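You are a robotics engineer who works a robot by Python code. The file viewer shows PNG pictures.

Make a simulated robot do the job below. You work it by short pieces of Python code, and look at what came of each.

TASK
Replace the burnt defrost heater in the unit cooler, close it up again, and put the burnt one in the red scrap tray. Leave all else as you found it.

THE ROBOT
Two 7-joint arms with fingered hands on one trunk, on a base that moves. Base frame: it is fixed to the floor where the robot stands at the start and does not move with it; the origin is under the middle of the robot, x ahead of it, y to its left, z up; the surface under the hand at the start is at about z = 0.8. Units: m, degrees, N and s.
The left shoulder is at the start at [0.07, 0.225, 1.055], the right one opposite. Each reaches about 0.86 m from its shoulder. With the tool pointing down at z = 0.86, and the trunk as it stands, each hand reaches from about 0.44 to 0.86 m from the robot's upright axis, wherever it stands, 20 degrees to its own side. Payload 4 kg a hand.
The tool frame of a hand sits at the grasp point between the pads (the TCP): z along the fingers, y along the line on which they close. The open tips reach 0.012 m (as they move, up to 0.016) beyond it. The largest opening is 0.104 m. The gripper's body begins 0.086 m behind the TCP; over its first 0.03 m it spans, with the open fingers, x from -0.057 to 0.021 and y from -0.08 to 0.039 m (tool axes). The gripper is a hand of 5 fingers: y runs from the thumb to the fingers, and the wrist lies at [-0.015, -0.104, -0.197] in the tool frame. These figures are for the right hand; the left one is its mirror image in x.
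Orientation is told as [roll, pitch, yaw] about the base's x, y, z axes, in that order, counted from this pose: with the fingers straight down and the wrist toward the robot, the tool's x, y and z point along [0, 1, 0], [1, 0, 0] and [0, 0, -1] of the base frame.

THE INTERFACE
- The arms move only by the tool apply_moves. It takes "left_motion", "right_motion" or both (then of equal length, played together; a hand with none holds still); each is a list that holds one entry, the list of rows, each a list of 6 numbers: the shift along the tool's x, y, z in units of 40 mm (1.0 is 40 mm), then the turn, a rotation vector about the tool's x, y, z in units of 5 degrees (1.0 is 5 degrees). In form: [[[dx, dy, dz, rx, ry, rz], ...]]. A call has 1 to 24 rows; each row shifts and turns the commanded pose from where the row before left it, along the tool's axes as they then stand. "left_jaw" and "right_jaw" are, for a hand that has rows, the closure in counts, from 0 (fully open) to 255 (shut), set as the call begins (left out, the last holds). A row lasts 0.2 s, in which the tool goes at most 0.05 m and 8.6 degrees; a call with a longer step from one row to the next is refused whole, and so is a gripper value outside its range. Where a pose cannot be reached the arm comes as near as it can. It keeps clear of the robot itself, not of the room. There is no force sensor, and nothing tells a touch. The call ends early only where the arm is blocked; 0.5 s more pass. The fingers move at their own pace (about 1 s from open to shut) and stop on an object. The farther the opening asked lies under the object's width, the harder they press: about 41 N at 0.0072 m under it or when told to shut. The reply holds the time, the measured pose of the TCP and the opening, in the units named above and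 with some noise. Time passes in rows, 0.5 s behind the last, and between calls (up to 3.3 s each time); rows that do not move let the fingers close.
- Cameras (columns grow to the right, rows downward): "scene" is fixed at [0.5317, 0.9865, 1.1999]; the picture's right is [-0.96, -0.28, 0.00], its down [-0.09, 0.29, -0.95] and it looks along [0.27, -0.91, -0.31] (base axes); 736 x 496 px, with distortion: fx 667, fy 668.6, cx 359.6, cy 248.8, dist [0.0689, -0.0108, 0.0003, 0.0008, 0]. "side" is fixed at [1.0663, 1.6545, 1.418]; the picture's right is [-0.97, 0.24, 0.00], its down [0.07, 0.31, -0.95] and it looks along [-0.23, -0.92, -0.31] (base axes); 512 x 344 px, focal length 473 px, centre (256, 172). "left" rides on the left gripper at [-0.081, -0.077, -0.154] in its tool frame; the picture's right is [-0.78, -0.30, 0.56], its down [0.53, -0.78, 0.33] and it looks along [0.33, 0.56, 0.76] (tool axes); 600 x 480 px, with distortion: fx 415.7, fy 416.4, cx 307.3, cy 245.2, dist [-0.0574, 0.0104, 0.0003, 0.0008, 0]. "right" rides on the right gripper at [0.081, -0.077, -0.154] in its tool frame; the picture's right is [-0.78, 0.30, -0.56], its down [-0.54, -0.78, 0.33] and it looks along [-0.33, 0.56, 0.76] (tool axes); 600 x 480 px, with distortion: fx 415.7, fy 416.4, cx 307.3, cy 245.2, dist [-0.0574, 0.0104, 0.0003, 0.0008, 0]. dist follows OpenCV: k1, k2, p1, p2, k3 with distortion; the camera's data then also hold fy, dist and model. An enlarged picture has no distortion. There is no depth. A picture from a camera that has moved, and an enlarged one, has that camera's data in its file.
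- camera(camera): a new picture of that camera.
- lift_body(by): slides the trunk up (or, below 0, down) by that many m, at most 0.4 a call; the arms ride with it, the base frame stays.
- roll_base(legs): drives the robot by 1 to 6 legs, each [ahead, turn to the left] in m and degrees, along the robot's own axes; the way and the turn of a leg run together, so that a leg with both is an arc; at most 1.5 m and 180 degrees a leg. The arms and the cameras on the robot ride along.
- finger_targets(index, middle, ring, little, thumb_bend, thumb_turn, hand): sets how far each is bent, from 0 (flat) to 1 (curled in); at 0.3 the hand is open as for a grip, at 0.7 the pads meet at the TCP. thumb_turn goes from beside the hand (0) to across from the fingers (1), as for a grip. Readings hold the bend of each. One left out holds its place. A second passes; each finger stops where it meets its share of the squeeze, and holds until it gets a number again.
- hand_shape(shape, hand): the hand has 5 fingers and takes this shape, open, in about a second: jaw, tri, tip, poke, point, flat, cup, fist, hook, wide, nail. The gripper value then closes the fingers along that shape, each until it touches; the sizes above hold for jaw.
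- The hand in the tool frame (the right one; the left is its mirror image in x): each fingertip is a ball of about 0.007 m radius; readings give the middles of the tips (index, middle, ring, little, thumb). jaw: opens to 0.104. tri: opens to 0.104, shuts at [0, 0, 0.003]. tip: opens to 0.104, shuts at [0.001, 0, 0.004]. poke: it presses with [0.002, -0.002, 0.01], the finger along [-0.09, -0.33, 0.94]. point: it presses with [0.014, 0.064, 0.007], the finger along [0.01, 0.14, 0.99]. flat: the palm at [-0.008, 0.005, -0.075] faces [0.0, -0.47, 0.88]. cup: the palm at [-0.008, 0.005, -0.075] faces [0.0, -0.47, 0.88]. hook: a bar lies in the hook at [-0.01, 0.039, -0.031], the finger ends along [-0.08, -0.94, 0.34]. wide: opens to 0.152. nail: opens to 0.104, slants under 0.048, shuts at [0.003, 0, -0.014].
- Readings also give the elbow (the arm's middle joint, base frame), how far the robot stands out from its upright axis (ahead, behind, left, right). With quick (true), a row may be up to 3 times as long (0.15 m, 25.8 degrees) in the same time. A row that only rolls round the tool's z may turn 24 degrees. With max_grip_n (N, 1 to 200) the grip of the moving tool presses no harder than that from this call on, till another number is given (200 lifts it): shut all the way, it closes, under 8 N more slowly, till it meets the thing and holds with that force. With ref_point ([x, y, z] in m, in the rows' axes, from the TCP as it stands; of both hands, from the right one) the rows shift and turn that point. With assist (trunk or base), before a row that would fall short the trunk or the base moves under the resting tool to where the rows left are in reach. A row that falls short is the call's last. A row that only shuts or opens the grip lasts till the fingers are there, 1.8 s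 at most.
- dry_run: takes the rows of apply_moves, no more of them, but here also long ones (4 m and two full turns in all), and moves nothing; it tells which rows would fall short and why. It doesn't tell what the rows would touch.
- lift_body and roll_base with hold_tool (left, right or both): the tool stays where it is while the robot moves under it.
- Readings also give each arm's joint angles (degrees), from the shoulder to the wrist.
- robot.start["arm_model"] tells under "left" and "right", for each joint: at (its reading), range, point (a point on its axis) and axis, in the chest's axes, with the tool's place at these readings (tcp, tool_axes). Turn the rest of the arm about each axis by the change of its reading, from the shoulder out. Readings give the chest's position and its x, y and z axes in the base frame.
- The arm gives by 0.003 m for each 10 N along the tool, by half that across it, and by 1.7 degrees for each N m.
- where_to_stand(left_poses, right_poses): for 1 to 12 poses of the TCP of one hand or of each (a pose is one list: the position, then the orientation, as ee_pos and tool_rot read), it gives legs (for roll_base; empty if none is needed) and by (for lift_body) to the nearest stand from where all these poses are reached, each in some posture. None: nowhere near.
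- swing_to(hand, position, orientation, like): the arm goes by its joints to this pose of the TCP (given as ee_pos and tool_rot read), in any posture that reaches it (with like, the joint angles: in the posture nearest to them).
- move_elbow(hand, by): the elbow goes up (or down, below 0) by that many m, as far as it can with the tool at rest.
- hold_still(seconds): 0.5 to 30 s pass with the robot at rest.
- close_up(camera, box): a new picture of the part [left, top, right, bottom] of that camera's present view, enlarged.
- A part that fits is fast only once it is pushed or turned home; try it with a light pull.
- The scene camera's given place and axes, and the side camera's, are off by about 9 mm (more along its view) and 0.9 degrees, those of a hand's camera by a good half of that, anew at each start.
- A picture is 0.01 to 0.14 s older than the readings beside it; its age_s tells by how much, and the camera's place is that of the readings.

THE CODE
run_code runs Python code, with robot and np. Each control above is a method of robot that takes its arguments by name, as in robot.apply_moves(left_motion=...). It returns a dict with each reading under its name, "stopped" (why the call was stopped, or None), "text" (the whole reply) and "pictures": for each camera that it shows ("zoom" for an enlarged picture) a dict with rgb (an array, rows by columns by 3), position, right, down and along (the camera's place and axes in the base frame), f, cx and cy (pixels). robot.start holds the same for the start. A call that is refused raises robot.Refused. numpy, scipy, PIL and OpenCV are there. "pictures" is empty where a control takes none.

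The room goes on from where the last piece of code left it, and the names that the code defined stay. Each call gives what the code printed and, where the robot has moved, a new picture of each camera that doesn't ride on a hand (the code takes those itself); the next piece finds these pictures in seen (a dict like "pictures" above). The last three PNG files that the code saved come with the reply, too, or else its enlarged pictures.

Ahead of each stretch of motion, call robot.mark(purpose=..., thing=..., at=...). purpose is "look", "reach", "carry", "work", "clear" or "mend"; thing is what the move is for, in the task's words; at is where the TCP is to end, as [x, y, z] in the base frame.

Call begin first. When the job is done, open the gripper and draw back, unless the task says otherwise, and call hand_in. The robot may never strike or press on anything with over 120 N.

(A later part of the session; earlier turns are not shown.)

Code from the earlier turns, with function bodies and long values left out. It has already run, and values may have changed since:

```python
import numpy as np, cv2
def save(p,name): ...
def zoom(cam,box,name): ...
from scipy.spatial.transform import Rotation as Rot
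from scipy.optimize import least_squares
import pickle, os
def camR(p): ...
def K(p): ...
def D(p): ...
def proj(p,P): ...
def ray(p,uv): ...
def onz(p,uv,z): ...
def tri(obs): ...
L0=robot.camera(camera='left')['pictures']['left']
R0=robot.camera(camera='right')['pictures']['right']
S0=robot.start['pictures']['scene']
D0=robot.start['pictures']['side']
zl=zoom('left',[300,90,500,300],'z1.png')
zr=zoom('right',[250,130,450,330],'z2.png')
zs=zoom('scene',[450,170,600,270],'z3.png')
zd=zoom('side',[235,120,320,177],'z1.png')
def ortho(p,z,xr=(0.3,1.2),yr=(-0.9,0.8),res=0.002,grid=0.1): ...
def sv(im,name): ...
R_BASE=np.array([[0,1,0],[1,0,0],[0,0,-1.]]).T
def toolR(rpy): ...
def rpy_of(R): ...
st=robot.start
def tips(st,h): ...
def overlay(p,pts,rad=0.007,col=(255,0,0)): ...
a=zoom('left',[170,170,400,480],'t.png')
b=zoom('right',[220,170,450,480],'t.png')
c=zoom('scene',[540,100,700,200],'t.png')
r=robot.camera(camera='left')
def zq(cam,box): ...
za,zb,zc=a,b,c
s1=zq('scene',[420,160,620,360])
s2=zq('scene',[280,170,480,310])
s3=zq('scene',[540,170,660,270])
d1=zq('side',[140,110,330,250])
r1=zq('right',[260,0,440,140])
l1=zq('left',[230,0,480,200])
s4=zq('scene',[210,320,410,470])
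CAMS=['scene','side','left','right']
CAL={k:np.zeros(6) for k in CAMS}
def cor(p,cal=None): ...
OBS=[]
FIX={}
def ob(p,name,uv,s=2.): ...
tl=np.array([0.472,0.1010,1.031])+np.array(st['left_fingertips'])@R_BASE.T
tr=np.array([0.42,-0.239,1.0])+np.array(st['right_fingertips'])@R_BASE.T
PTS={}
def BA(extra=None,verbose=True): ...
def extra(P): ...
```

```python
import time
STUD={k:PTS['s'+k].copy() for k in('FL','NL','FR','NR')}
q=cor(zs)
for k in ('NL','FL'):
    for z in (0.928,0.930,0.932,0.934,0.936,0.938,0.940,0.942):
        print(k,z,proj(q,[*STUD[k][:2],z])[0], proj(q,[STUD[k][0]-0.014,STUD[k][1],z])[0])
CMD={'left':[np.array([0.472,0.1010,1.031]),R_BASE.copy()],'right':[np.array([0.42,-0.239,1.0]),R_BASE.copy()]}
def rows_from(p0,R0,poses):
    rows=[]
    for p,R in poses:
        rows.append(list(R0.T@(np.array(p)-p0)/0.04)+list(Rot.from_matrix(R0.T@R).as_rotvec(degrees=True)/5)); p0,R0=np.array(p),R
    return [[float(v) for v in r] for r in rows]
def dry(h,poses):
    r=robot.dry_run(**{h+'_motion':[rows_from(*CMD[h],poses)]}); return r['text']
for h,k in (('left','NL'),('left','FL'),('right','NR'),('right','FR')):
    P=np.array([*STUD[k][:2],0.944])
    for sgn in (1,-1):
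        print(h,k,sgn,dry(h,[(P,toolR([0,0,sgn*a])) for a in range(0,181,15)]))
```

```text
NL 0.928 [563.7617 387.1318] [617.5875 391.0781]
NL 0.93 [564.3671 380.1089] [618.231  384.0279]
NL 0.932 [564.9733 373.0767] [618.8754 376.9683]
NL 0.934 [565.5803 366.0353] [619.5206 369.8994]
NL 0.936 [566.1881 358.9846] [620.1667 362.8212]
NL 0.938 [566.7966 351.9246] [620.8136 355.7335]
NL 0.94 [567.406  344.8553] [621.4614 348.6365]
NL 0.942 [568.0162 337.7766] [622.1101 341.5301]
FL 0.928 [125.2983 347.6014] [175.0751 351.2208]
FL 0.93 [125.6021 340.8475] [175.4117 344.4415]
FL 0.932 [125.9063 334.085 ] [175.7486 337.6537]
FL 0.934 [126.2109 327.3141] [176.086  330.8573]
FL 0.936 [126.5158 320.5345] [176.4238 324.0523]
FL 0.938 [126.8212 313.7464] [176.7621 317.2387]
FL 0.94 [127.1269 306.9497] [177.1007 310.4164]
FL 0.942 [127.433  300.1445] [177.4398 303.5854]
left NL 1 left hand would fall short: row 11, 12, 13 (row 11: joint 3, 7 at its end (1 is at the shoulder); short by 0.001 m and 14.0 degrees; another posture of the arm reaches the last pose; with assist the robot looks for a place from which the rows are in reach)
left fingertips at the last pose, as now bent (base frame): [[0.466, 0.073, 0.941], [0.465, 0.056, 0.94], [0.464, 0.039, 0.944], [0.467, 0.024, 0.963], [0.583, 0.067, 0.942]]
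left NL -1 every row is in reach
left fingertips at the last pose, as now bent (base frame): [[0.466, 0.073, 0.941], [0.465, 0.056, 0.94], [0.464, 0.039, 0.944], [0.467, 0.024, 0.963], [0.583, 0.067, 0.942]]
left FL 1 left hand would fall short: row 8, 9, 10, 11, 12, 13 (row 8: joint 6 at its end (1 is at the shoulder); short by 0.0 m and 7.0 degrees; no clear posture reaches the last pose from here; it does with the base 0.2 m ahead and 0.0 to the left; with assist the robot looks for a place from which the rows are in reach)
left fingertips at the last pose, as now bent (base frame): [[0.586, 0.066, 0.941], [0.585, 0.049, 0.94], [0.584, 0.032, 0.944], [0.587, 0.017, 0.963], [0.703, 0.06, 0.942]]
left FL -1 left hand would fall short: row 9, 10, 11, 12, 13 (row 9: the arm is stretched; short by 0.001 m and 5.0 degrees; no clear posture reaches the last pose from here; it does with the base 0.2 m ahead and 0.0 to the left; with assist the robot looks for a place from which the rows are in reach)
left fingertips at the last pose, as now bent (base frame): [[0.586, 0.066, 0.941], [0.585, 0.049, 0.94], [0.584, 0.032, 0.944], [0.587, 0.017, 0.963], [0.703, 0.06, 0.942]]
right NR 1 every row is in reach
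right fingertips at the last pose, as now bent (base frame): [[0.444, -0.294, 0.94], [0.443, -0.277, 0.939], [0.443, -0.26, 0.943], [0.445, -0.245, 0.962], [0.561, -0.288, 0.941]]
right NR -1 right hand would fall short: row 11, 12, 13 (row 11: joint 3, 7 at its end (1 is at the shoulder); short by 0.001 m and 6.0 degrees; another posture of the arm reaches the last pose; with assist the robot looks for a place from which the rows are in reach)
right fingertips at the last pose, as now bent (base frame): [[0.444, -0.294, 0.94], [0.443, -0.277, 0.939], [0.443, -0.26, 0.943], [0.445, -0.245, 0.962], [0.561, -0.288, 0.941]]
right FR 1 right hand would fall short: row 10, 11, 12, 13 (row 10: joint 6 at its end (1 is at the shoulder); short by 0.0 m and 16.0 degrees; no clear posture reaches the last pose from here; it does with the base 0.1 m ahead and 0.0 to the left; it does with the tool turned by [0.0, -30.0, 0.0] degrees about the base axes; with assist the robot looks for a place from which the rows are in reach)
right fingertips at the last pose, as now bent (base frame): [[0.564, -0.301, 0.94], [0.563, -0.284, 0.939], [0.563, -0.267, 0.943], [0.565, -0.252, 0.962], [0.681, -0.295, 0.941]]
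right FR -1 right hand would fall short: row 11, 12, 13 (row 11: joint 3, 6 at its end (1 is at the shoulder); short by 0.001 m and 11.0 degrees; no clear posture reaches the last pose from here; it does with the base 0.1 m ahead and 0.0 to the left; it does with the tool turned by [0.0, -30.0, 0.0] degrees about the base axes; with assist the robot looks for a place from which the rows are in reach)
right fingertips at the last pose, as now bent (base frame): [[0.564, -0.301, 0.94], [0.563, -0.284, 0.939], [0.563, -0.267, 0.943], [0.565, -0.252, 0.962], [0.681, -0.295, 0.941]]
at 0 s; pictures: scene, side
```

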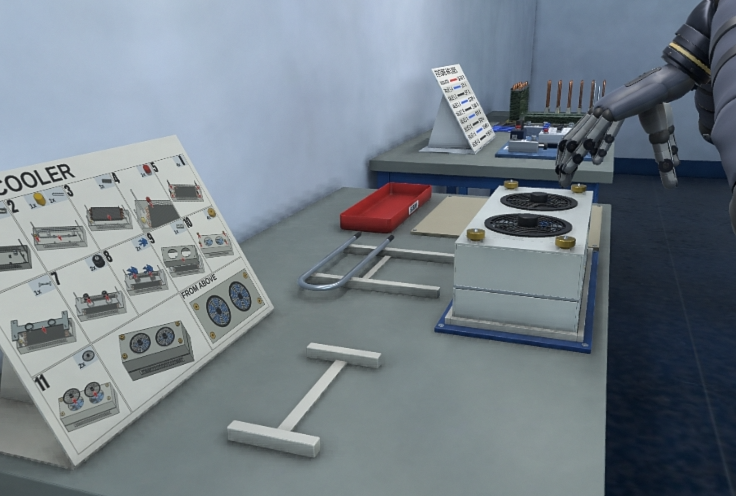

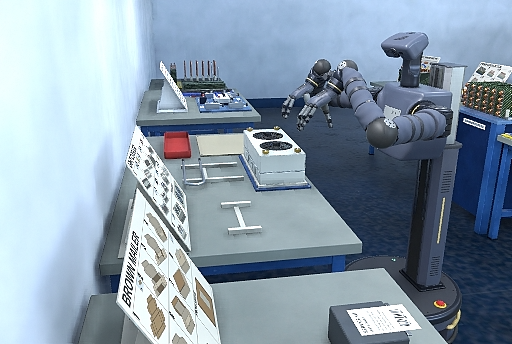

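```python
AM=robot.start['arm_model']
def rodr(a,t):
    Kx=np.array([[0,-a[2],a[1]],[a[2],0,-a[0]],[-a[1],a[0],0]]); return np.eye(3)+np.sin(t)*Kx+(1-np.cos(t))*Kx@Kx
MM={}
for h in AM:
    m=AM[h]; ax=np.array(m['axis']); ax/=np.linalg.norm(ax,axis=1)[:,None]
    U,_,Vt=np.linalg.svd(np.array(m['tool_axes']).T)
    MM[h]=dict(at=np.radians(m['at']),rng=np.radians(m['range']),pt=np.array(m['point']),ax=ax,tcp=np.array(m['tcp']),R=U@Vt)
def fk(h,q):
    m=MM[h]; R=np.eye(3); t=np.zeros(3); A=[];Pp=[]
    for i in range(7):
        A.append(R@m['ax'][i]); Pp.append(R@m['pt'][i]+t)
        Ri=rodr(m['ax'][i],q[i]-m['at'][i]); t=t+R@(m['pt'][i]-Ri@m['pt'][i]); R=R@Ri
    return R@m['tcp']+t,R@m['R'],np.array(A),np.array(Pp)
def ik(h,p,R,q0,it=60,marg=np.radians(2)):
    m=MM[h]; q=q0.copy(); lo,hi=m['rng'][:,0]+marg,m['rng'][:,1]-marg
    for _ in range(it):
        x,Rx,A,Pp=fk(h,q); e=np.r_[p-x,0.2*Rot.from_matrix(R@Rx.T).as_rotvec()]
        if np.linalg.norm(e)<2e-4: break
        J=np.vstack([np.cross(A,x-Pp).T,0.2*A.T]); w=np.ones(7)
        for _2 in range(3):
            Jw=J*w; dq=w*(Jw.T@np.linalg.solve(Jw@Jw.T+1e-4*np.eye(6),e))
            blk=((q<=lo+1e-6)&(dq<0))|((q>=hi-1e-6)&(dq>0))
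            if not blk.any(): break
            w[blk]=0
        q=np.clip(q+dq*min(1,0.4/max(np.abs(dq).max(),1e-9)),lo,hi)
    return q,np.linalg.norm(e)
def yawrange(h,P,chest):
    out=[]
    q0,e=ik(h,np.array(P)-chest,toolR([0,0,0]),MM[h]['at'],200)
    if e>1e-3: return None
    for s in(-1,1):
        q=q0; a=0
        while a<200:
            q,e=ik(h,np.array(P)-chest,toolR([0,0,s*(a+10)]),q)
            if e>1e-3: break
            a+=10
        out.append(s*a)
    return out
for bx in (0,0.05,0.1,0.15):
  for cz in (1.055,1.12,1.2):
    ch=np.array([bx,0,cz])
    print(bx,cz,[yawrange(h,P,ch) for h,P in (('left',STUD['NL']),('left',STUD['FL']),('right',STUD['NR']),('right',STUD['FR']),('right',[0.88,-0.12,0.825]),('right',[0.9,-0.55,0.83]),('left',[0.78,0.33,0.83]),('right',[0.57,-0.11,0.81]))])
```

```text
0 1.055 [[-200, 130], [-110, 90], [-130, 200], [-130, 110], None, None, [-20, 50], [-130, 200]]
0 1.12 [[-200, 120], [-110, 100], [-130, 200], [-140, 120], None, None, [-10, 50], [-130, 200]]
0 1.2 [[-200, 120], [-110, 100], [-110, 200], [-150, 120], None, None, [0, 30], [-130, 160]]
0.05 1.055 [[-200, 120], [-140, 110], [-120, 200], [-150, 150], None, None, [-50, 80], [-120, 200]]
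0.05 1.12 [[-200, 120], [-150, 120], [-120, 200], [-150, 180], None, None, [-50, 80], [-100, 200]]
0.05 1.2 [[-200, 80], [-150, 130], [-100, 200], [-150, 180], None, None, [-40, 70], [-110, 200]]
0.1 1.055 [[-200, 120], [-180, 130], [-120, 200], [-140, 190], [-40, 40], None, [-70, 110], [-80, 200]]
0.1 1.12 [[-200, 110], [-200, 130], None, [-130, 200], [-30, 30], None, [-70, 110], [-80, 200]]
0.1 1.2 [[-200, 70], [-200, 120], [0, 200], [-130, 200], [-10, 10], None, [-60, 100], [-90, 200]]
0.15 1.055 [[-200, 120], [-200, 120], None, [-130, 200], [-70, 70], None, [-110, 140], [-70, 200]]
0.15 1.12 [[0, 110], [-200, 120], None, [-120, 200], [-60, 60], None, [-100, 140], [-70, 200]]
0.15 1.2 [[-10, 60], [-200, 110], None, [-110, 200], [-50, 50], None, [-90, 130], [-80, 200]]
at 0 s; pictures: none, as the robot has not moved
```

```python
ST=dict(robot.start)
def upd(r,show=False):
    ST.update({k:v for k,v in r.items() if k not in('pictures',)})
    if r.get('stopped'): print('STOPPED:',r['stopped'])
    if show: print(r['text'])
    return r
def mark(purpose,thing,at): robot.mark(purpose=purpose,thing=thing,at=[float(round(v,3)) for v in at])
mark('reach','thumb nuts of the unit cooler',[0.562,0.101,1.031])
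r=upd(robot.roll_base(legs=[[0.09,0]]),True)
r=upd(robot.hand_shape(shape='tri',hand='left'))
r=upd(robot.hand_shape(shape='tri',hand='right'),True)
def pic(cam):
    p=robot.camera(camera=cam)['pictures'][cam]; p['cam']=cam; return p
L1=pic('left'); R1=pic('right'); save(L1,'l.png'); save(R1,'r.png')
print(L1['position'],R1['position'])
```

```text
t: 1.2
left_ee_pos: [0.5606, 0.101, 1.0318]
left_tool_rot: [0.0, -0.2, 0.1]
left_finger_gap: 0.1037
left_shape: jaw
left_bend: [0.3, 0.3, 0.3, 0.3, 0.3, 0.97]
left_fingertips: [[-0.0063, 0.0578, 0.0032], [0.011, 0.0588, 0.0043], [0.0277, 0.0604, 0.0008], [0.0429, 0.0558, -0.019], [0.0002, -0.0589, 0.0024]]
left_joint angles: [90.1, 31.0, -55.1, 118.6, 67.0, -115.2, 72.6]
left_elbow: [0.4514, 0.3816, 1.0669]
right_ee_pos: [0.5088, -0.2376, 1.0016]
right_tool_rot: [0.1, -0.1, 0.0]
right_finger_gap: 0.1039
right_shape: jaw
right_bend: [0.3, 0.3, 0.3, 0.3, 0.3, 0.97]
right_fingertips: [[0.006, 0.0578, 0.0028], [-0.0116, 0.0586, 0.004], [-0.0276, 0.0589, 0.0006], [-0.0429, 0.0575, -0.0188], [0.0003, -0.0592, 0.0019]]
right_joint angles: [78.4, 61.3, -42.5, 134.5, 76.4, -106.5, 61.9]
right_elbow: [0.3305, -0.5039, 1.0348]
trunk travel left (down, up): [-0.55, 0.39]
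robot x, y, heading: [0.093, 0.0018, 0.0]
stands out: [0.546, 0.27, 0.457, 0.584]
chest position: [0.0883, -0.0012, 1.0543]
chest axes: [[1.0, 0.0016, 0.0021], [-0.0016, 1.0, 0.0001], [-0.0021, -0.0001, 1.0]]
t: 3.0
left_ee_pos: [0.5617, 0.1012, 1.032]
left_tool_rot: [0.0, -0.1, 0.1]
left_finger_gap: 0.102
left_shape: tri
left_bend: [0.31, 0.3, 0.95, 0.96, 0.3, 0.97]
left_fingertips: [[-0.0088, 0.058, 0.0027], [0.0094, 0.0591, 0.004], [0.0253, -0.0067, -0.0556], [0.0371, -0.0077, -0.0618], [0.0011, -0.0595, 0.0021]]
left_joint angles: [90.1, 31.0, -55.1, 118.6, 67.0, -115.2, 72.7]
left_elbow: [0.4514, 0.3816, 1.0669]
right_ee_pos: [0.51, -0.2375, 0.999]
right_tool_rot: [0.1, 0.0, 0.0]
right_finger_gap: 0.1019
right_shape: tri
right_bend: [0.31, 0.3, 0.92, 0.92, 0.3, 0.97]
right_fingertips: [[0.0085, 0.0583, 0.0028], [-0.0092, 0.0593, 0.004], [-0.025, -0.0076, -0.0503], [-0.0369, -0.0093, -0.0556], [0.0003, -0.0592, 0.0019]]
right_joint angles: [78.4, 61.3, -42.5, 134.5, 76.4, -106.5, 62.0]
right_elbow: [0.3305, -0.5039, 1.0348]
trunk travel left (down, up): [-0.55, 0.39]
robot x, y, heading: [0.0929, 0.0018, 0.0]
stands out: [0.548, 0.27, 0.457, 0.584]
chest position: [0.0898, 0.0006, 1.0551]
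chest axes: [[1.0, 0.0015, -0.0001], [-0.0015, 1.0, 0.0001], [0.0001, -0.0001, 1.0]]
[0.4853 0.0208 1.1845] [ 0.4327 -0.1584  1.1525]
at 3 s; pictures: scene, side, l.png, r.png
```

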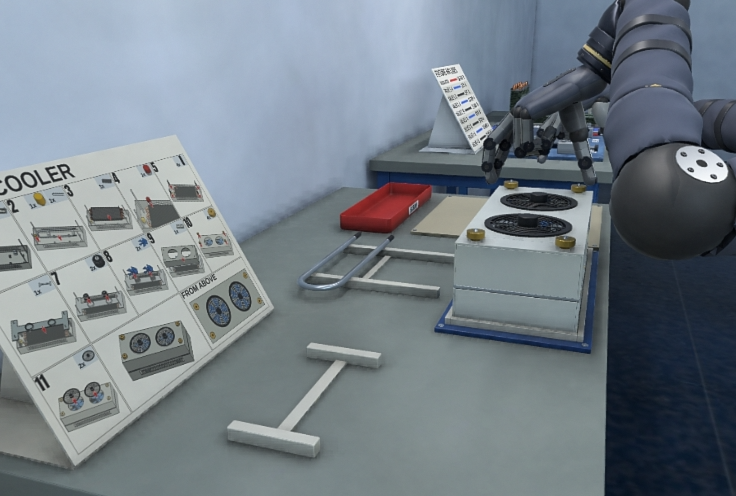

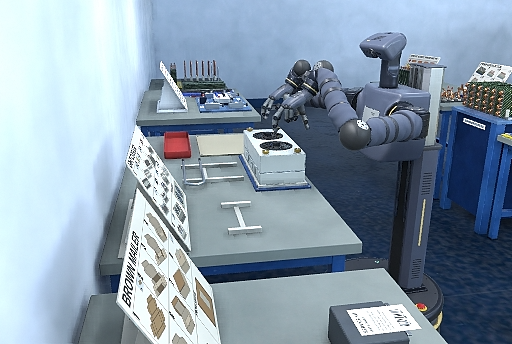

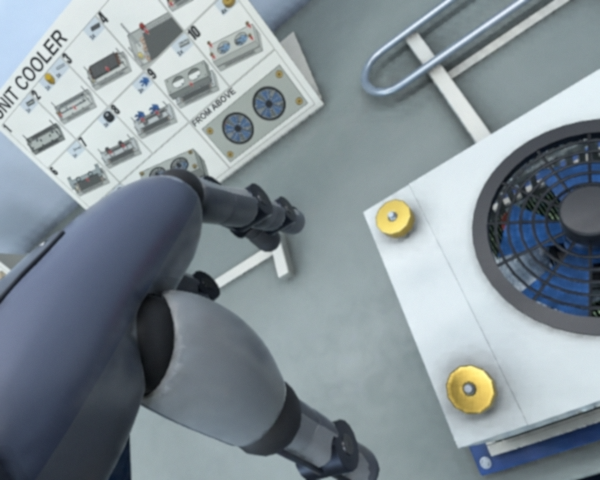

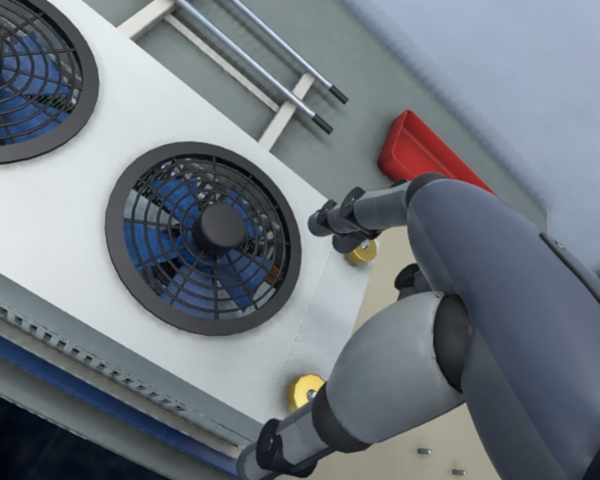

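```python
from scipy.spatial.transform import Slerp
for h in CMD: CMD[h][0]=CMD[h][0]+np.array([0.0900,0.0003,0])
def crops(items,name,half=0.03,size=300,cols=3):
    # items: (cam,P,label): enlarged picture round P with a cross at the predicted place
    out=[];ims=[]
    for cam,P,*rest in items:
        p=cor(pic(cam)); uv=proj(p,P)[0]; d=np.linalg.norm(np.array(P)-p['position']); H,W=p['rgb'].shape[:2]
        w=max(p['f']*half/d,H/12.); box=[uv[0]-w,uv[1]-w,uv[0]+w,uv[1]+w]
        box=[int(max(0,min(W-20,box[0]))),int(max(0,min(H-20,box[1]))),int(min(W,max(20,box[2]))),int(min(H,max(20,box[3])))]
        z=zq(cam,box); out.append(z); im=np.ascontiguousarray(z['rgb']).astype(np.uint8).copy()
        for Q in [P]+(list(rest[0]) if rest else []):
            u=proj(cor(z),Q)[0]; cv2.drawMarker(im,(int(round(u[0])),int(round(u[1]))),(255,0,0),cv2.MARKER_CROSS,9,1)
        print(cam,'pred',np.round(proj(cor(z),P)[0],1),'mm/px',round(1000*d/z['f'],3))
        c=np.zeros((499,736 if cam=='scene' else 600,3),np.uint8); c[:im.shape[0],:im.shape[1]]=im; ims.append(c)
    if len(ims)<=3:
        for i,im in enumerate(ims): sv(im,'%s%d.png'%(name,i))
    else:
        for i in range(0,len(ims),2): sv(np.hstack(ims[i:i+2]),'%s%d.png'%(name,i//2))
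    return out
def dense(p0,R0,wps,rad=0.03,n=60):
    P=[np.array(p0,float)]+[np.array(w[0],float) for w in wps]; Rs=[R0]+[w[1] for w in wps]
    m=len(wps); sl=Slerp(np.arange(m+1),Rot.from_matrix(np.array(Rs)))
    u=np.linspace(0,m,m*n+1); X=np.array([np.interp(u,np.arange(m+1),[p[k] for p in P]) for k in range(3)]).T
    for i in range(1,m):
        la,lb=np.linalg.norm(P[i]-P[i-1]),np.linalg.norm(P[i+1]-P[i]); r=wps[i-1][2] if len(wps[i-1])>2 else rad
        if la<1e-6 or lb<1e-6 or r<=0: continue
        fa,fb=min(r/la,0.5),min(r/lb,0.5); A=P[i]+(P[i-1]-P[i])*fa; B=P[i]+(P[i+1]-P[i])*fb
        sel=(u>=i-fa)&(u<=i+fb); t=np.where(u[sel]<i,0.5*(u[sel]-(i-fa))/fa,0.5+0.5*(u[sel]-i)/fb)[:,None]
        X[sel]=(1-t)**2*A+2*t*(1-t)*P[i]+t**2*B
    return u,X,sl
def ease(N):
    k=np.arange(1,N+1); w=np.minimum(np.minimum(k-0.35,N+1-k-0.35)/2.0,1.0); return np.cumsum(w)/w.sum(),w.max()/w.sum()
def plan(wpd,v=0.04,w=8.0,N=None,rad=0.03,start=None,sync=False):
    info={}
    for h,wps in wpd.items():
        u,X,sl=dense(*(start or CMD)[h],wps,rad); Rr=sl(u)
        dp=np.linalg.norm(np.diff(X,axis=0),axis=1); da=np.degrees((Rr[:-1].inv()*Rr[1:]).magnitude())
        vv=np.array([v[min(int(x),len(v)-1)] for x in u[:-1]+1e-9]) if np.ndim(v) else v
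        info[h]=[u,X,sl,np.maximum(dp/vv,da/w)+1e-9]
    if sync:
        dm=np.max([i[3] for i in info.values()],axis=0)
        for i in info.values(): i[3]=dm
    S=max(i[3].sum() for i in info.values()); n=1
    while ease(n)[1]*S>1.0: n+=1
    n=max(n,N or 0); e=ease(n)[0]; out={}
    for h,(u,X,sl,ds) in info.items():
        s=np.r_[0,np.cumsum(ds)]; uu=np.clip(np.interp(e*s[-1],s,u),0,u[-1]); uu[-1]=u[-1]
        out[h]=[(np.array([np.interp(x,u,X[:,k]) for k in range(3)]),sl(x).as_matrix()) for x in uu]
    return out
def meas(h): return np.array(ST[h+'_ee_pos']),toolR(ST[h+'_tool_rot'])
def report(hs=('left','right')):
    for h in hs:
        p,R=meas(h); print(h,'cmd',CMD[h][0],np.round(rpy_of(CMD[h][1]),1),'| err mm',np.round((p-CMD[h][0])*1000,1),'deg',np.round(Rot.from_matrix(R@CMD[h][1].T).as_rotvec(degrees=True),1),'gap',ST[h+'_finger_gap'],'q',ST[h+'_joint angles'])
def play(poses,jaw=None,rep=True,**kw):
    n=len(next(iter(poses.values()))); nc=int(np.ceil(n/24)); cuts=np.round(np.linspace(0,n,nc+1)).astype(int); ok=True
    for i0,i1 in zip(cuts[:-1],cuts[1:]):
        a={h+'_motion':[rows_from(*CMD[h],ps[i0:i1])] for h,ps in poses.items()}
        for h,j in (jaw or {}).items(): a[h+'_jaw']=int(j)
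        r=upd(robot.apply_moves(**a,**kw))
        for h,ps in poses.items(): CMD[h]=[np.array(ps[i1-1][0]),ps[i1-1][1]]
        extra_txt=[l for l in r['text'].split('\n') if l.split(':')[0] not in r.keys()]
        if extra_txt: print('TXT:',extra_txt)
        if r.get('stopped') or 'short' in r['text']: ok=False; break
    if rep: report(list(poses))
    return ok
def chk(poses):
    n=len(next(iter(poses.values()))); idx=np.unique(np.round(np.linspace(0,n-1,min(n,24))).astype(int))
    r=robot.dry_run(**{h+'_motion':[rows_from(*CMD[h],[ps[i] for i in idx])] for h,ps in poses.items()})
    t=[l for l in r['text'].split('\n') if 'fingertips' not in l]; ok=not any('short' in l for l in t)
    if not ok: print('DRY:',n,t)
    return ok
def go(wpd,jaw=None,v=0.04,w=8.0,N=None,rad=0.03,sync=False,check=True,rep=True,**kw):
    poses=plan(wpd,v,w,N,rad,sync=sync)
    if check and not chk(poses): raise RuntimeError('not in reach')
    if not play(poses,jaw,rep,**kw): raise RuntimeError('stopped')
def grip(jaw,rows=1,rep=True,**kw):
    return play({h:[tuple(CMD[h])]*rows for h in jaw},jaw,rep,**kw)
def Y(a): return toolR([0,0,a])
cz=crops([('left',STUD['NL']),('left',STUD['FL']),('left',PTS['pNL'])],'z',half=0.035)
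```

```text
left pred [297.8 236.6] mm/px 0.153
left pred [302.2 242. ] mm/px 0.148
left pred [304.1 324.2] mm/px 0.131
at 3 s; pictures: z0.png, z1.png, z2.png
```

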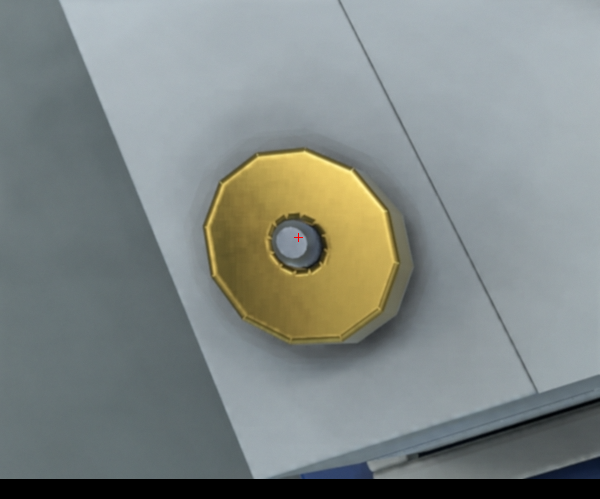

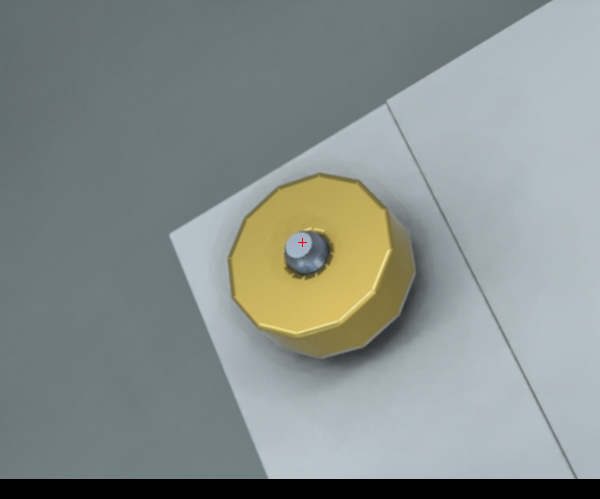

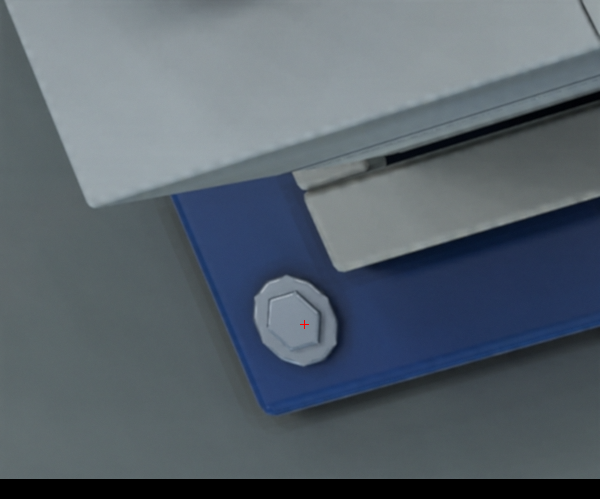

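```python
ob(cz[0],'sNL',(292,241),5); ob(cz[1],'sFL',(299,244),5); ob(cz[1],'cFL',(170,235),5); ob(cz[2],'pNL',(296,320),6); ob(cz[2],'cNL',(91,208),6)
BA(extra,False); STUD={k:PTS['s'+k].copy() for k in('FL','NL','FR','NR')}; print(STUD)
def at(k,z): return np.array([STUD[k][0],STUD[k][1],z])
w={'left':[(at('NL',0.975),Y(-140))],'right':[(at('NR',0.975),Y(-90))]}
ps=plan(w); print(len(ps['left']),chk(ps))
test={'left':[(at('NL',0.975),Y(-70)),(at('NL',0.975),Y(-140))]+[(at('NL',0.945),Y(a)) for a in range(-140,101,24)],'right':[(at('NR',0.975),Y(-45)),(at('NR',0.975),Y(-90))]+[(at('NR',0.945),Y(a)) for a in range(-90,151,24)]}
print(chk(test))
if chk(test):
    mark('reach','near thumb nuts',at('NL',0.975))
    go(w,jaw={'left':145,'right':145})
    print(ST['text'])
    L2=pic('left'); R2=pic('right'); save(L2,'l.png'); save(R2,'r.png')
```

```text
rms 0.32419889841014965 []
{'FL': array([0.6435, 0.0603, 0.9441]), 'NL': array([0.5239, 0.0676, 0.9442]), 'FR': array([ 0.6218, -0.2952,  0.944 ]), 'NR': array([ 0.5022, -0.2879,  0.9441])}
20 True
True
left cmd [0.5239 0.0676 0.975 ] [   0.    0. -140.] | err mm [ 0.7 -0.1  0.5] deg [0.1 0.1 0.2] gap 0.0426 q [85.1, 26.7, -61.5, 90.3, 122.9, -104.3, -65.1]
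right cmd [ 0.5022 -0.2879  0.975 ] [  0.   0. -90.] | err mm [ 0.9  0.4 -2.3] deg [-0.1  0.  -0.1] gap 0.0447 q [139.2, 44.4, -125.2, 121.0, 103.1, -109.6, 151.3]
t: 7.6
left_ee_pos: [0.5246, 0.0675, 0.9755]
left_tool_rot: [-0.1, 0.0, -139.8]
left_finger_gap: 0.0426
left_shape: tri
left_bend: [0.53, 0.53, 0.95, 0.96, 0.53, 1.0]
left_fingertips: [[-0.0078, 0.0289, 0.0047], [0.0088, 0.0288, 0.0038], [0.0253, -0.0067, -0.0556], [0.037, -0.0081, -0.0619], [0.0005, -0.0306, 0.0031]]
left_joint angles: [85.1, 26.7, -61.5, 90.3, 122.9, -104.3, -65.1]
left_elbow: [0.4597, 0.3577, 1.0331]
right_ee_pos: [0.5031, -0.2875, 0.9727]
right_tool_rot: [0.0, -0.1, -90.1]
right_finger_gap: 0.0447
right_shape: tri
right_bend: [0.53, 0.53, 0.95, 0.96, 0.53, 1.0]
right_fingertips: [[0.009, 0.0284, 0.0036], [-0.0085, 0.0297, 0.0043], [-0.0254, -0.0069, -0.0545], [-0.0357, -0.0074, -0.0619], [-0.0004, -0.0297, 0.0027]]
right_joint angles: [139.2, 44.4, -125.2, 121.0, 103.1, -109.6, 151.3]
right_elbow: [0.3312, -0.4454, 1.2299]
left joints allow a turn about the tool's z of: [100.0, -270.0]
right joints allow a turn about the tool's z of: [40.0, -310.0]
trunk travel left (down, up): [-0.55, 0.39]
robot x, y, heading: [0.0929, 0.0018, 0.0]
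stands out: [0.583, 0.27, 0.436, 0.521]
chest position: [0.0915, 0.0011, 1.0531]
chest axes: [[1.0, 0.0015, 0.0002], [-0.0015, 1.0, -0.0001], [-0.0002, 0.0001, 1.0]]
at 8 s; pictures: scene, side, l.png, r.png
```

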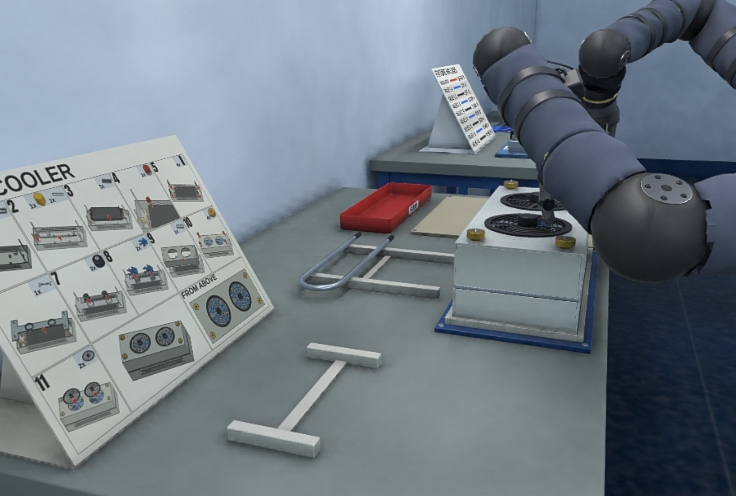

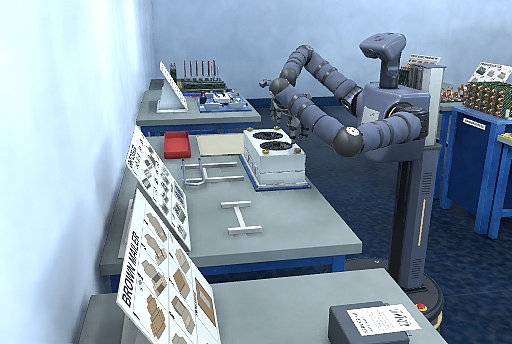

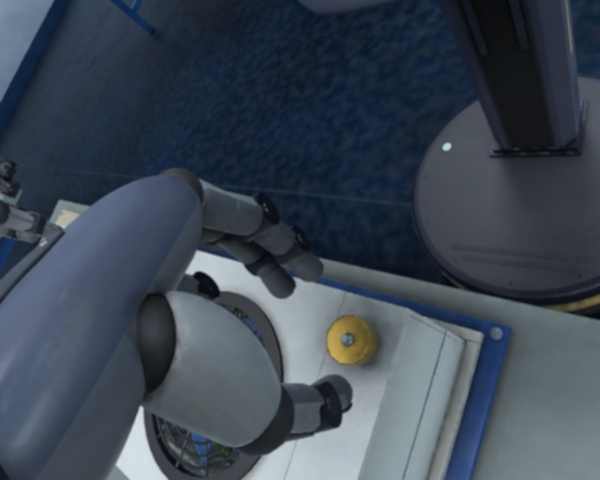

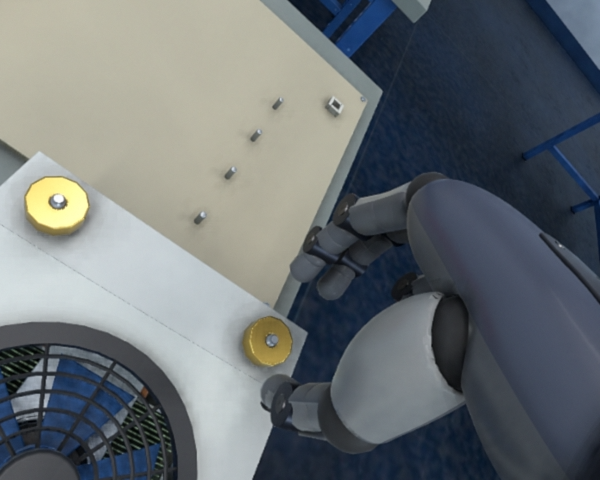

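```python
cz=crops([('left',STUD['NL']),('left',PTS['pNL']),('right',STUD['NR']),('right',STUD['FR'],[PTS['cFR']]),('right',PTS['bNR']),('right',PTS['cNR'])],'z',half=0.035)
```

```text
left pred [301.4 238.5] mm/px 0.148
left pred [299.1 239.4] mm/px 0.149
right pred [302.7 238. ] mm/px 0.148
right pred [222.6 244.2] mm/px 0.151
right pred [300.1 243.8] mm/px 0.251
right pred [303.3 238.5] mm/px 0.147
at 8 s; pictures: z0.png, z1.png, z2.png
```

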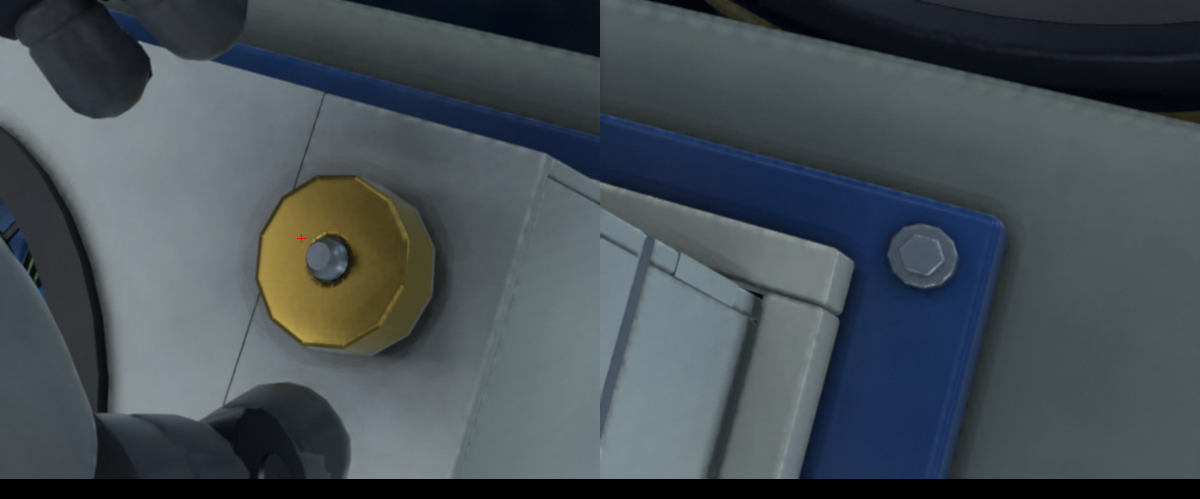

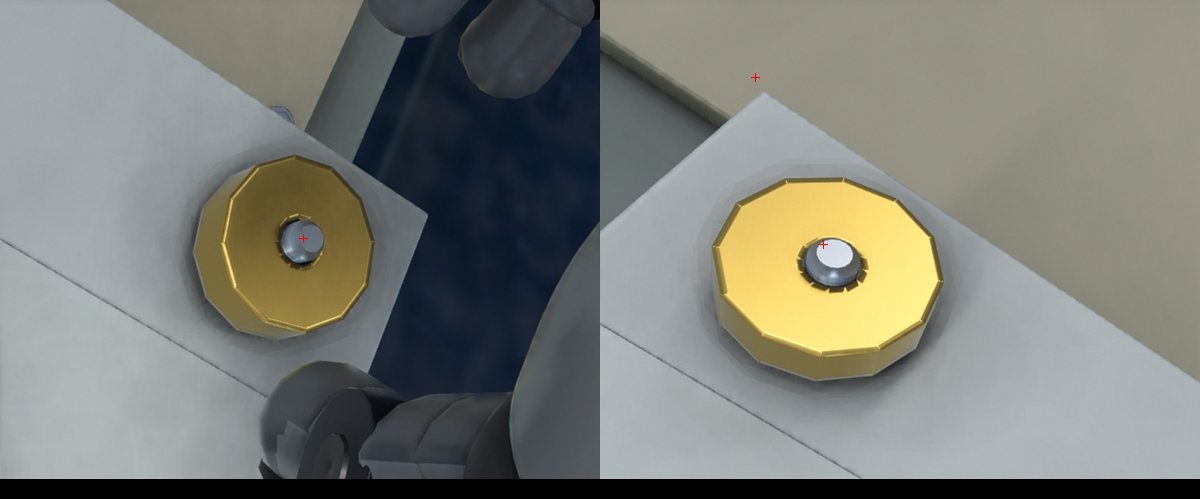

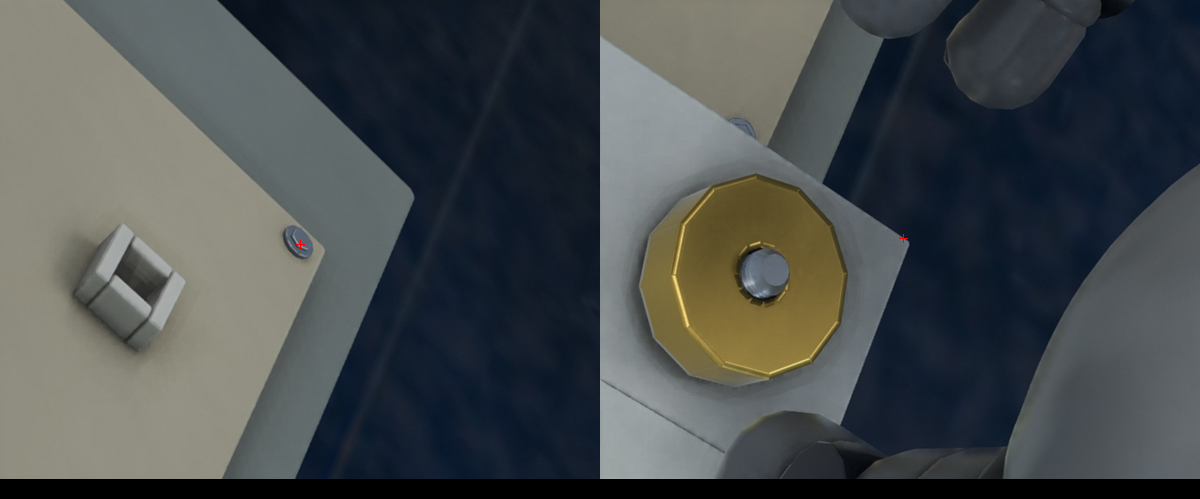

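```python
ob(cz[0],'sNL',(319,256),2); ob(cz[0],'cNL',(549,155),3); ob(cz[1],'pNL',(322,255),3)
ob(cz[2],'sNR',(311,238),2); ob(cz[2],'cNR',(428,216),3); ob(cz[3],'sFR',(234,253),2); ob(cz[3],'cFR',(164,93),3); ob(cz[4],'bNR',(299,241),3)
def vkey(p): return (p['cam'],)+tuple(np.round(p['position'],4)) if p['cam'] in('left','right') else None
VOFF={}
def BA(extra=None,verbose=True):
    names=sorted({o[1] for o in OBS if o[1] not in FIX})
    for n in names:
        if n not in PTS: PTS[n]=tri([(cor(o[0]),o[2]) for o in OBS if o[1]==n])[0]
    vk=sorted({vkey(o[0]) for o in OBS}-{None}); nP=24+3*len(names)
    x0=np.r_[np.concatenate([CAL[k] for k in CAMS]),np.concatenate([PTS[n] for n in names]),np.concatenate([VOFF.get(k,np.zeros(6)) for k in vk])]
    groups={}
    for i,o in enumerate(OBS): groups.setdefault(id(o[0]),[]).append(i)
    def unpack(x):
        cal={k:x[6*i:6*i+6] for i,k in enumerate(CAMS)}; P={n:x[24+3*i:27+3*i] for i,n in enumerate(names)}; P.update(FIX); return cal,P,{k:x[nP+6*i:nP+6*i+6] for i,k in enumerate(vk)}
    def res(x):
        cal,P,vo=unpack(x); out=np.zeros((len(OBS),2))
        for g in groups.values():
            p=OBS[g[0]][0]; k=vkey(p); q=cor(p,{p['cam']:cal[p['cam']]+(vo[k] if k else 0)}); q0=cor(p,cal)
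            uv=proj(q,[P[OBS[i][1]] for i in g])
            for j,i in enumerate(g):
                u=proj(q0,P[OBS[i][1]])[0] if OBS[i][1] in FIX else uv[j]
                out[i]=(u-OBS[i][2])/OBS[i][3]
        pr=[]
        for k in CAMS:
            s=np.array([.005,.005,.008]+[np.radians(.55)]*3)*(1 if k in('scene','side') else .6); pr+=list(cal[k]/s)
        for k in vk: pr+=list(vo[k]/np.array([.0008]*3+[np.radians(.07)]*3))
        return np.r_[out.ravel(),pr,extra(P) if extra else []]
    sol=least_squares(res,x0,x_scale=1e-3,loss='soft_l1',f_scale=2.,max_nfev=25)
    cal,P,vo=unpack(sol.x); CAL.update(cal); PTS.update({n:P[n] for n in names}); VOFF.update(vo)
    rr=sol.fun[:2*len(OBS)].reshape(-1,2)
    for k in CAMS: print(k,np.round(CAL[k][:3]*1000,1),np.round(np.degrees(CAL[k][3:]),2))
    if verbose:
        for n in names: print(n,PTS[n])
        for k in vk: print(k[0],np.round(vo[k][:3]*1000,1))
    print('rms',np.sqrt((rr**2).mean()),[(OBS[i][0]['cam'],OBS[i][1],np.round(rr[i],1)) for i in range(len(OBS)) if np.abs(rr[i]).max()>2])
BA(extra); STUD={k:PTS['s'+k].copy() for k in('FL','NL','FR','NR')}
CAMT={'left':np.array([-0.081,-0.077,-0.154]),'right':np.array([0.081,-0.077,-0.154])}
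for h,p in(('left',L2),('right',R2)): print(h,CMD[h][1].T@(p['position']-CMD[h][0]))
```

```text
scene [-7.4 -1.4 15.4] [ 0.68 -0.18  0.46]
side [ 1.2  4.1 -5.4] [-0.25 -0.16 -0.15]
left [-1.3 -2.   2.5] [-0.23  0.04 -0.2 ]
right [ 1.8 -3.4 -2.9] [-0.17  0.08  0.6 ]
Hfr [0.838  0.2134 0.8148]
bFL [ 0.8237 -0.3877  0.8088]
bFR [ 0.8011 -0.7277  0.8088]
bNL [ 0.4604 -0.3647  0.8087]
bNR [ 0.4392 -0.7095  0.8087]
cFL [0.6698 0.0814 0.9281]
cFR [ 0.6447 -0.3186  0.928 ]
cNL [0.5012 0.092  0.9279]
cNR [ 0.4762 -0.3081  0.9281]
hF [ 0.917  -0.2545  0.8236]
hN [ 0.8475 -0.25    0.8236]
pFL [0.6832 0.0971 0.8092]
pNL [0.4899 0.1095 0.8092]
pNR [ 0.4624 -0.3238  0.8092]
sFL [0.6441 0.0612 0.9439]
sFR [ 0.6217 -0.2956  0.9438]
sNL [0.5246 0.0688 0.944 ]
sNR [ 0.5021 -0.2882  0.9439]
left [-0.4  0.2 -0. ]
left [ 0.1 -0.  -0.1]
left [-0.5 -1.   0.2]
right [ 0.1 -0.2  0. ]
right [-0.3 -0.1 -0.2]
rms 0.32581697601891524 []
left [-0.0812 -0.0785 -0.1532]
right [ 0.0822 -0.0769 -0.1517]
at 8 s; pictures: none, as the robot has not moved
```

```python
ZN=0.9418
mark('reach','near thumb nuts',at('NL',ZN))
go({'left':[(at('NL',ZN),Y(-140))],'right':[(at('NR',ZN),Y(-90))]},v=0.015)
mark('work','near thumb nuts',at('NL',ZN))
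grip({'left':255,'right':255},max_grip_n=30)
print(ST['left_fingertips'],ST['right_fingertips'])
cz=crops([('left',STUD['NL']),('right',STUD['NR']),('scene',STUD['NL'])],'z',half=0.04)
```

```text
left cmd [0.5246 0.0688 0.9418] [   0.    0. -140.] | err mm [-0.7  0.6 -0.9] deg [0.  0.  0.3] gap 0.0426 q [81.1, 28.1, -62.5, 92.4, 119.7, -102.3, -67.2]
right cmd [ 0.5021 -0.2882  0.9418] [  0.   0. -90.] | err mm [ 2.9  0.8 -0.1] deg [-0.1 -0.1  0. ] gap 0.0447 q [135.0, 44.3, -126.7, 122.9, 99.7, -106.4, 154.7]
left cmd [0.5246 0.0688 0.9418] [   0.    0. -140.] | err mm [-3.3  6.4 -0.6] deg [0.4 0.3 0.1] gap 0.0043 q [81.0, 28.4, -62.4, 92.7, 120.0, -102.8, -67.0]
right cmd [ 0.5021 -0.2882  0.9418] [  0.   0. -90.] | err mm [ 2.5  3.5 -1. ] deg [-0.2 -0.1  0. ] gap 0.0104 q [135.1, 44.4, -126.7, 122.8, 99.5, -106.4, 154.6]
[[-0.0086, 0.0016, 0.0025], [0.0038, 0.0144, 0.0042], [0.0255, -0.0073, -0.0589], [0.0354, -0.0087, -0.0652], [-0.0061, -0.0034, 0.0009]] [[0.0095, 0.0086, 0.0038], [-0.0091, 0.0137, 0.0037], [-0.0249, -0.0068, -0.0569], [-0.0368, -0.0088, -0.0627], [0.0026, -0.0099, 0.0022]]
left pred [302.2 238. ] mm/px 0.169
right pred [300.8 239. ] mm/px 0.169
scene pred [371.8 254.3] mm/px 0.233
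at 11 s; pictures: scene, side, z0.png, z1.png, z2.png
```

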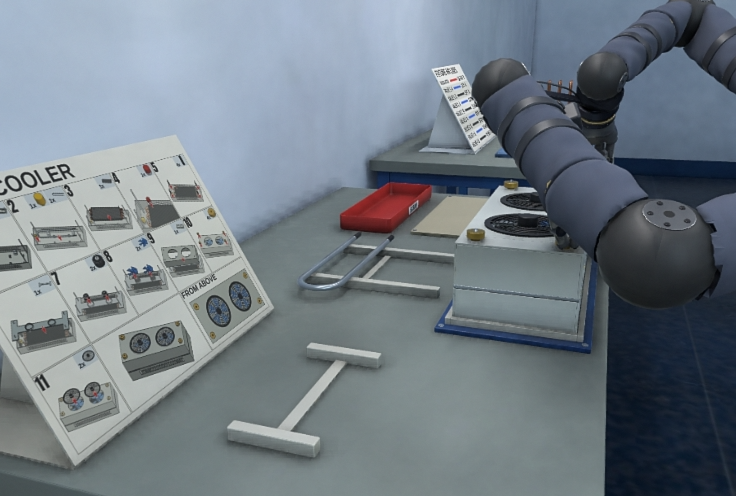

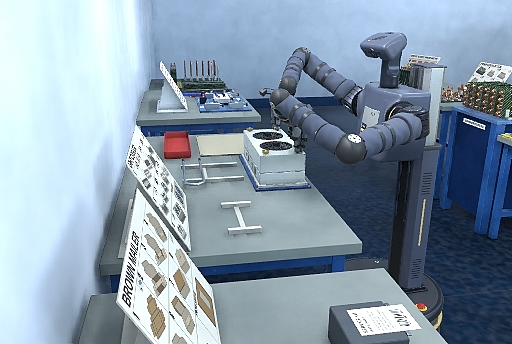

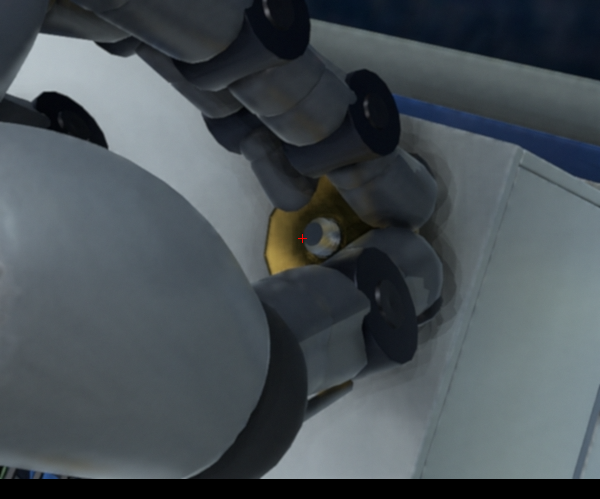

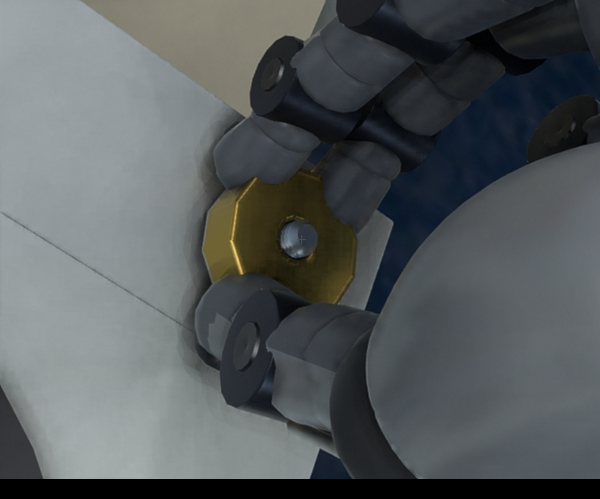

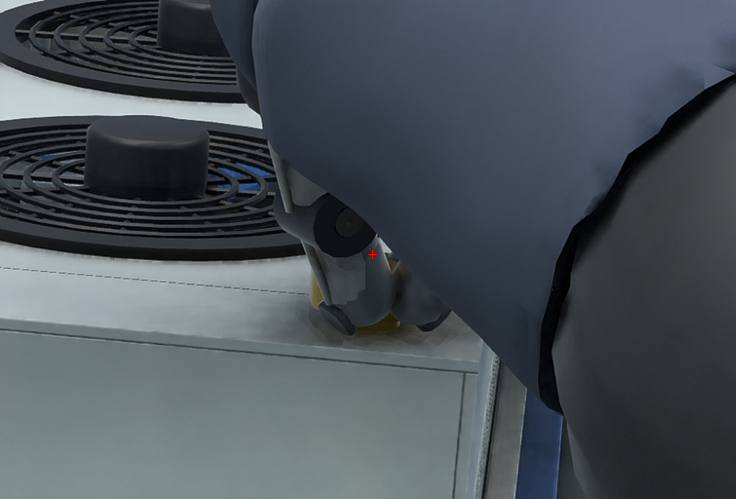

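```python
def tipover(h,z):
    q=cor(z); Rt=CMD[h][1]
    # tool pose from the camera's own pose
    Rc0=CAMROT[h]; Rtool=camR(z).T@Rc0; ptool=z['position']-Rtool@CAMT[h]
    return overlay(q,ptool+np.array(ST[h+'_fingertips'])@Rtool.T)
CAMROT={'left':camR(L0)@toolR(robot.start['left_tool_rot']),'right':camR(R0)@toolR(robot.start['right_tool_rot'])}
sv(np.hstack([tipover('left',cz[0]),tipover('right',cz[1])]),'z0.png')
save(pic('left'),'l.png'); save(pic('right'),'r.png')
print(ST['text'])
```

```text
t: 10.8
left_ee_pos: [0.5213, 0.0752, 0.9412]
left_tool_rot: [-0.5, 0.0, -139.9]
left_finger_gap: 0.0043
left_shape: tri
left_bend: [0.71, 0.63, 0.97, 0.99, 0.68, 1.0]
left_fingertips: [[-0.0086, 0.0016, 0.0025], [0.0038, 0.0144, 0.0042], [0.0255, -0.0073, -0.0589], [0.0354, -0.0087, -0.0652], [-0.0061, -0.0034, 0.0009]]
left_joint angles: [81.0, 28.4, -62.4, 92.7, 120.0, -102.8, -67.0]
left_elbow: [0.4589, 0.3675, 1.0164]
right_ee_pos: [0.5046, -0.2847, 0.9408]
right_tool_rot: [0.1, -0.2, -90.0]
right_finger_gap: 0.0104
right_shape: tri
right_bend: [0.68, 0.64, 0.96, 0.97, 0.65, 1.0]
right_fingertips: [[0.0095, 0.0086, 0.0038], [-0.0091, 0.0137, 0.0037], [-0.0249, -0.0068, -0.0569], [-0.0368, -0.0088, -0.0627], [0.0026, -0.0099, 0.0022]]
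right_joint angles: [135.1, 44.4, -126.7, 122.8, 99.5, -106.4, 154.6]
right_elbow: [0.3466, -0.4434, 1.2226]
left joints allow a turn about the tool's z of: [110.0, -270.0]
right joints allow a turn about the tool's z of: [30.0, -310.0]
trunk travel left (down, up): [-0.55, 0.39]
robot x, y, heading: [0.0929, 0.0018, 0.1]
stands out: [0.583, 0.27, 0.446, 0.52]
chest position: [0.0887, 0.0006, 1.0556]
chest axes: [[1.0, 0.0027, 0.0008], [-0.0027, 1.0, -0.0012], [-0.0008, 0.0012, 1.0]]
at 11 s; pictures: z0.png, l.png, r.png
```

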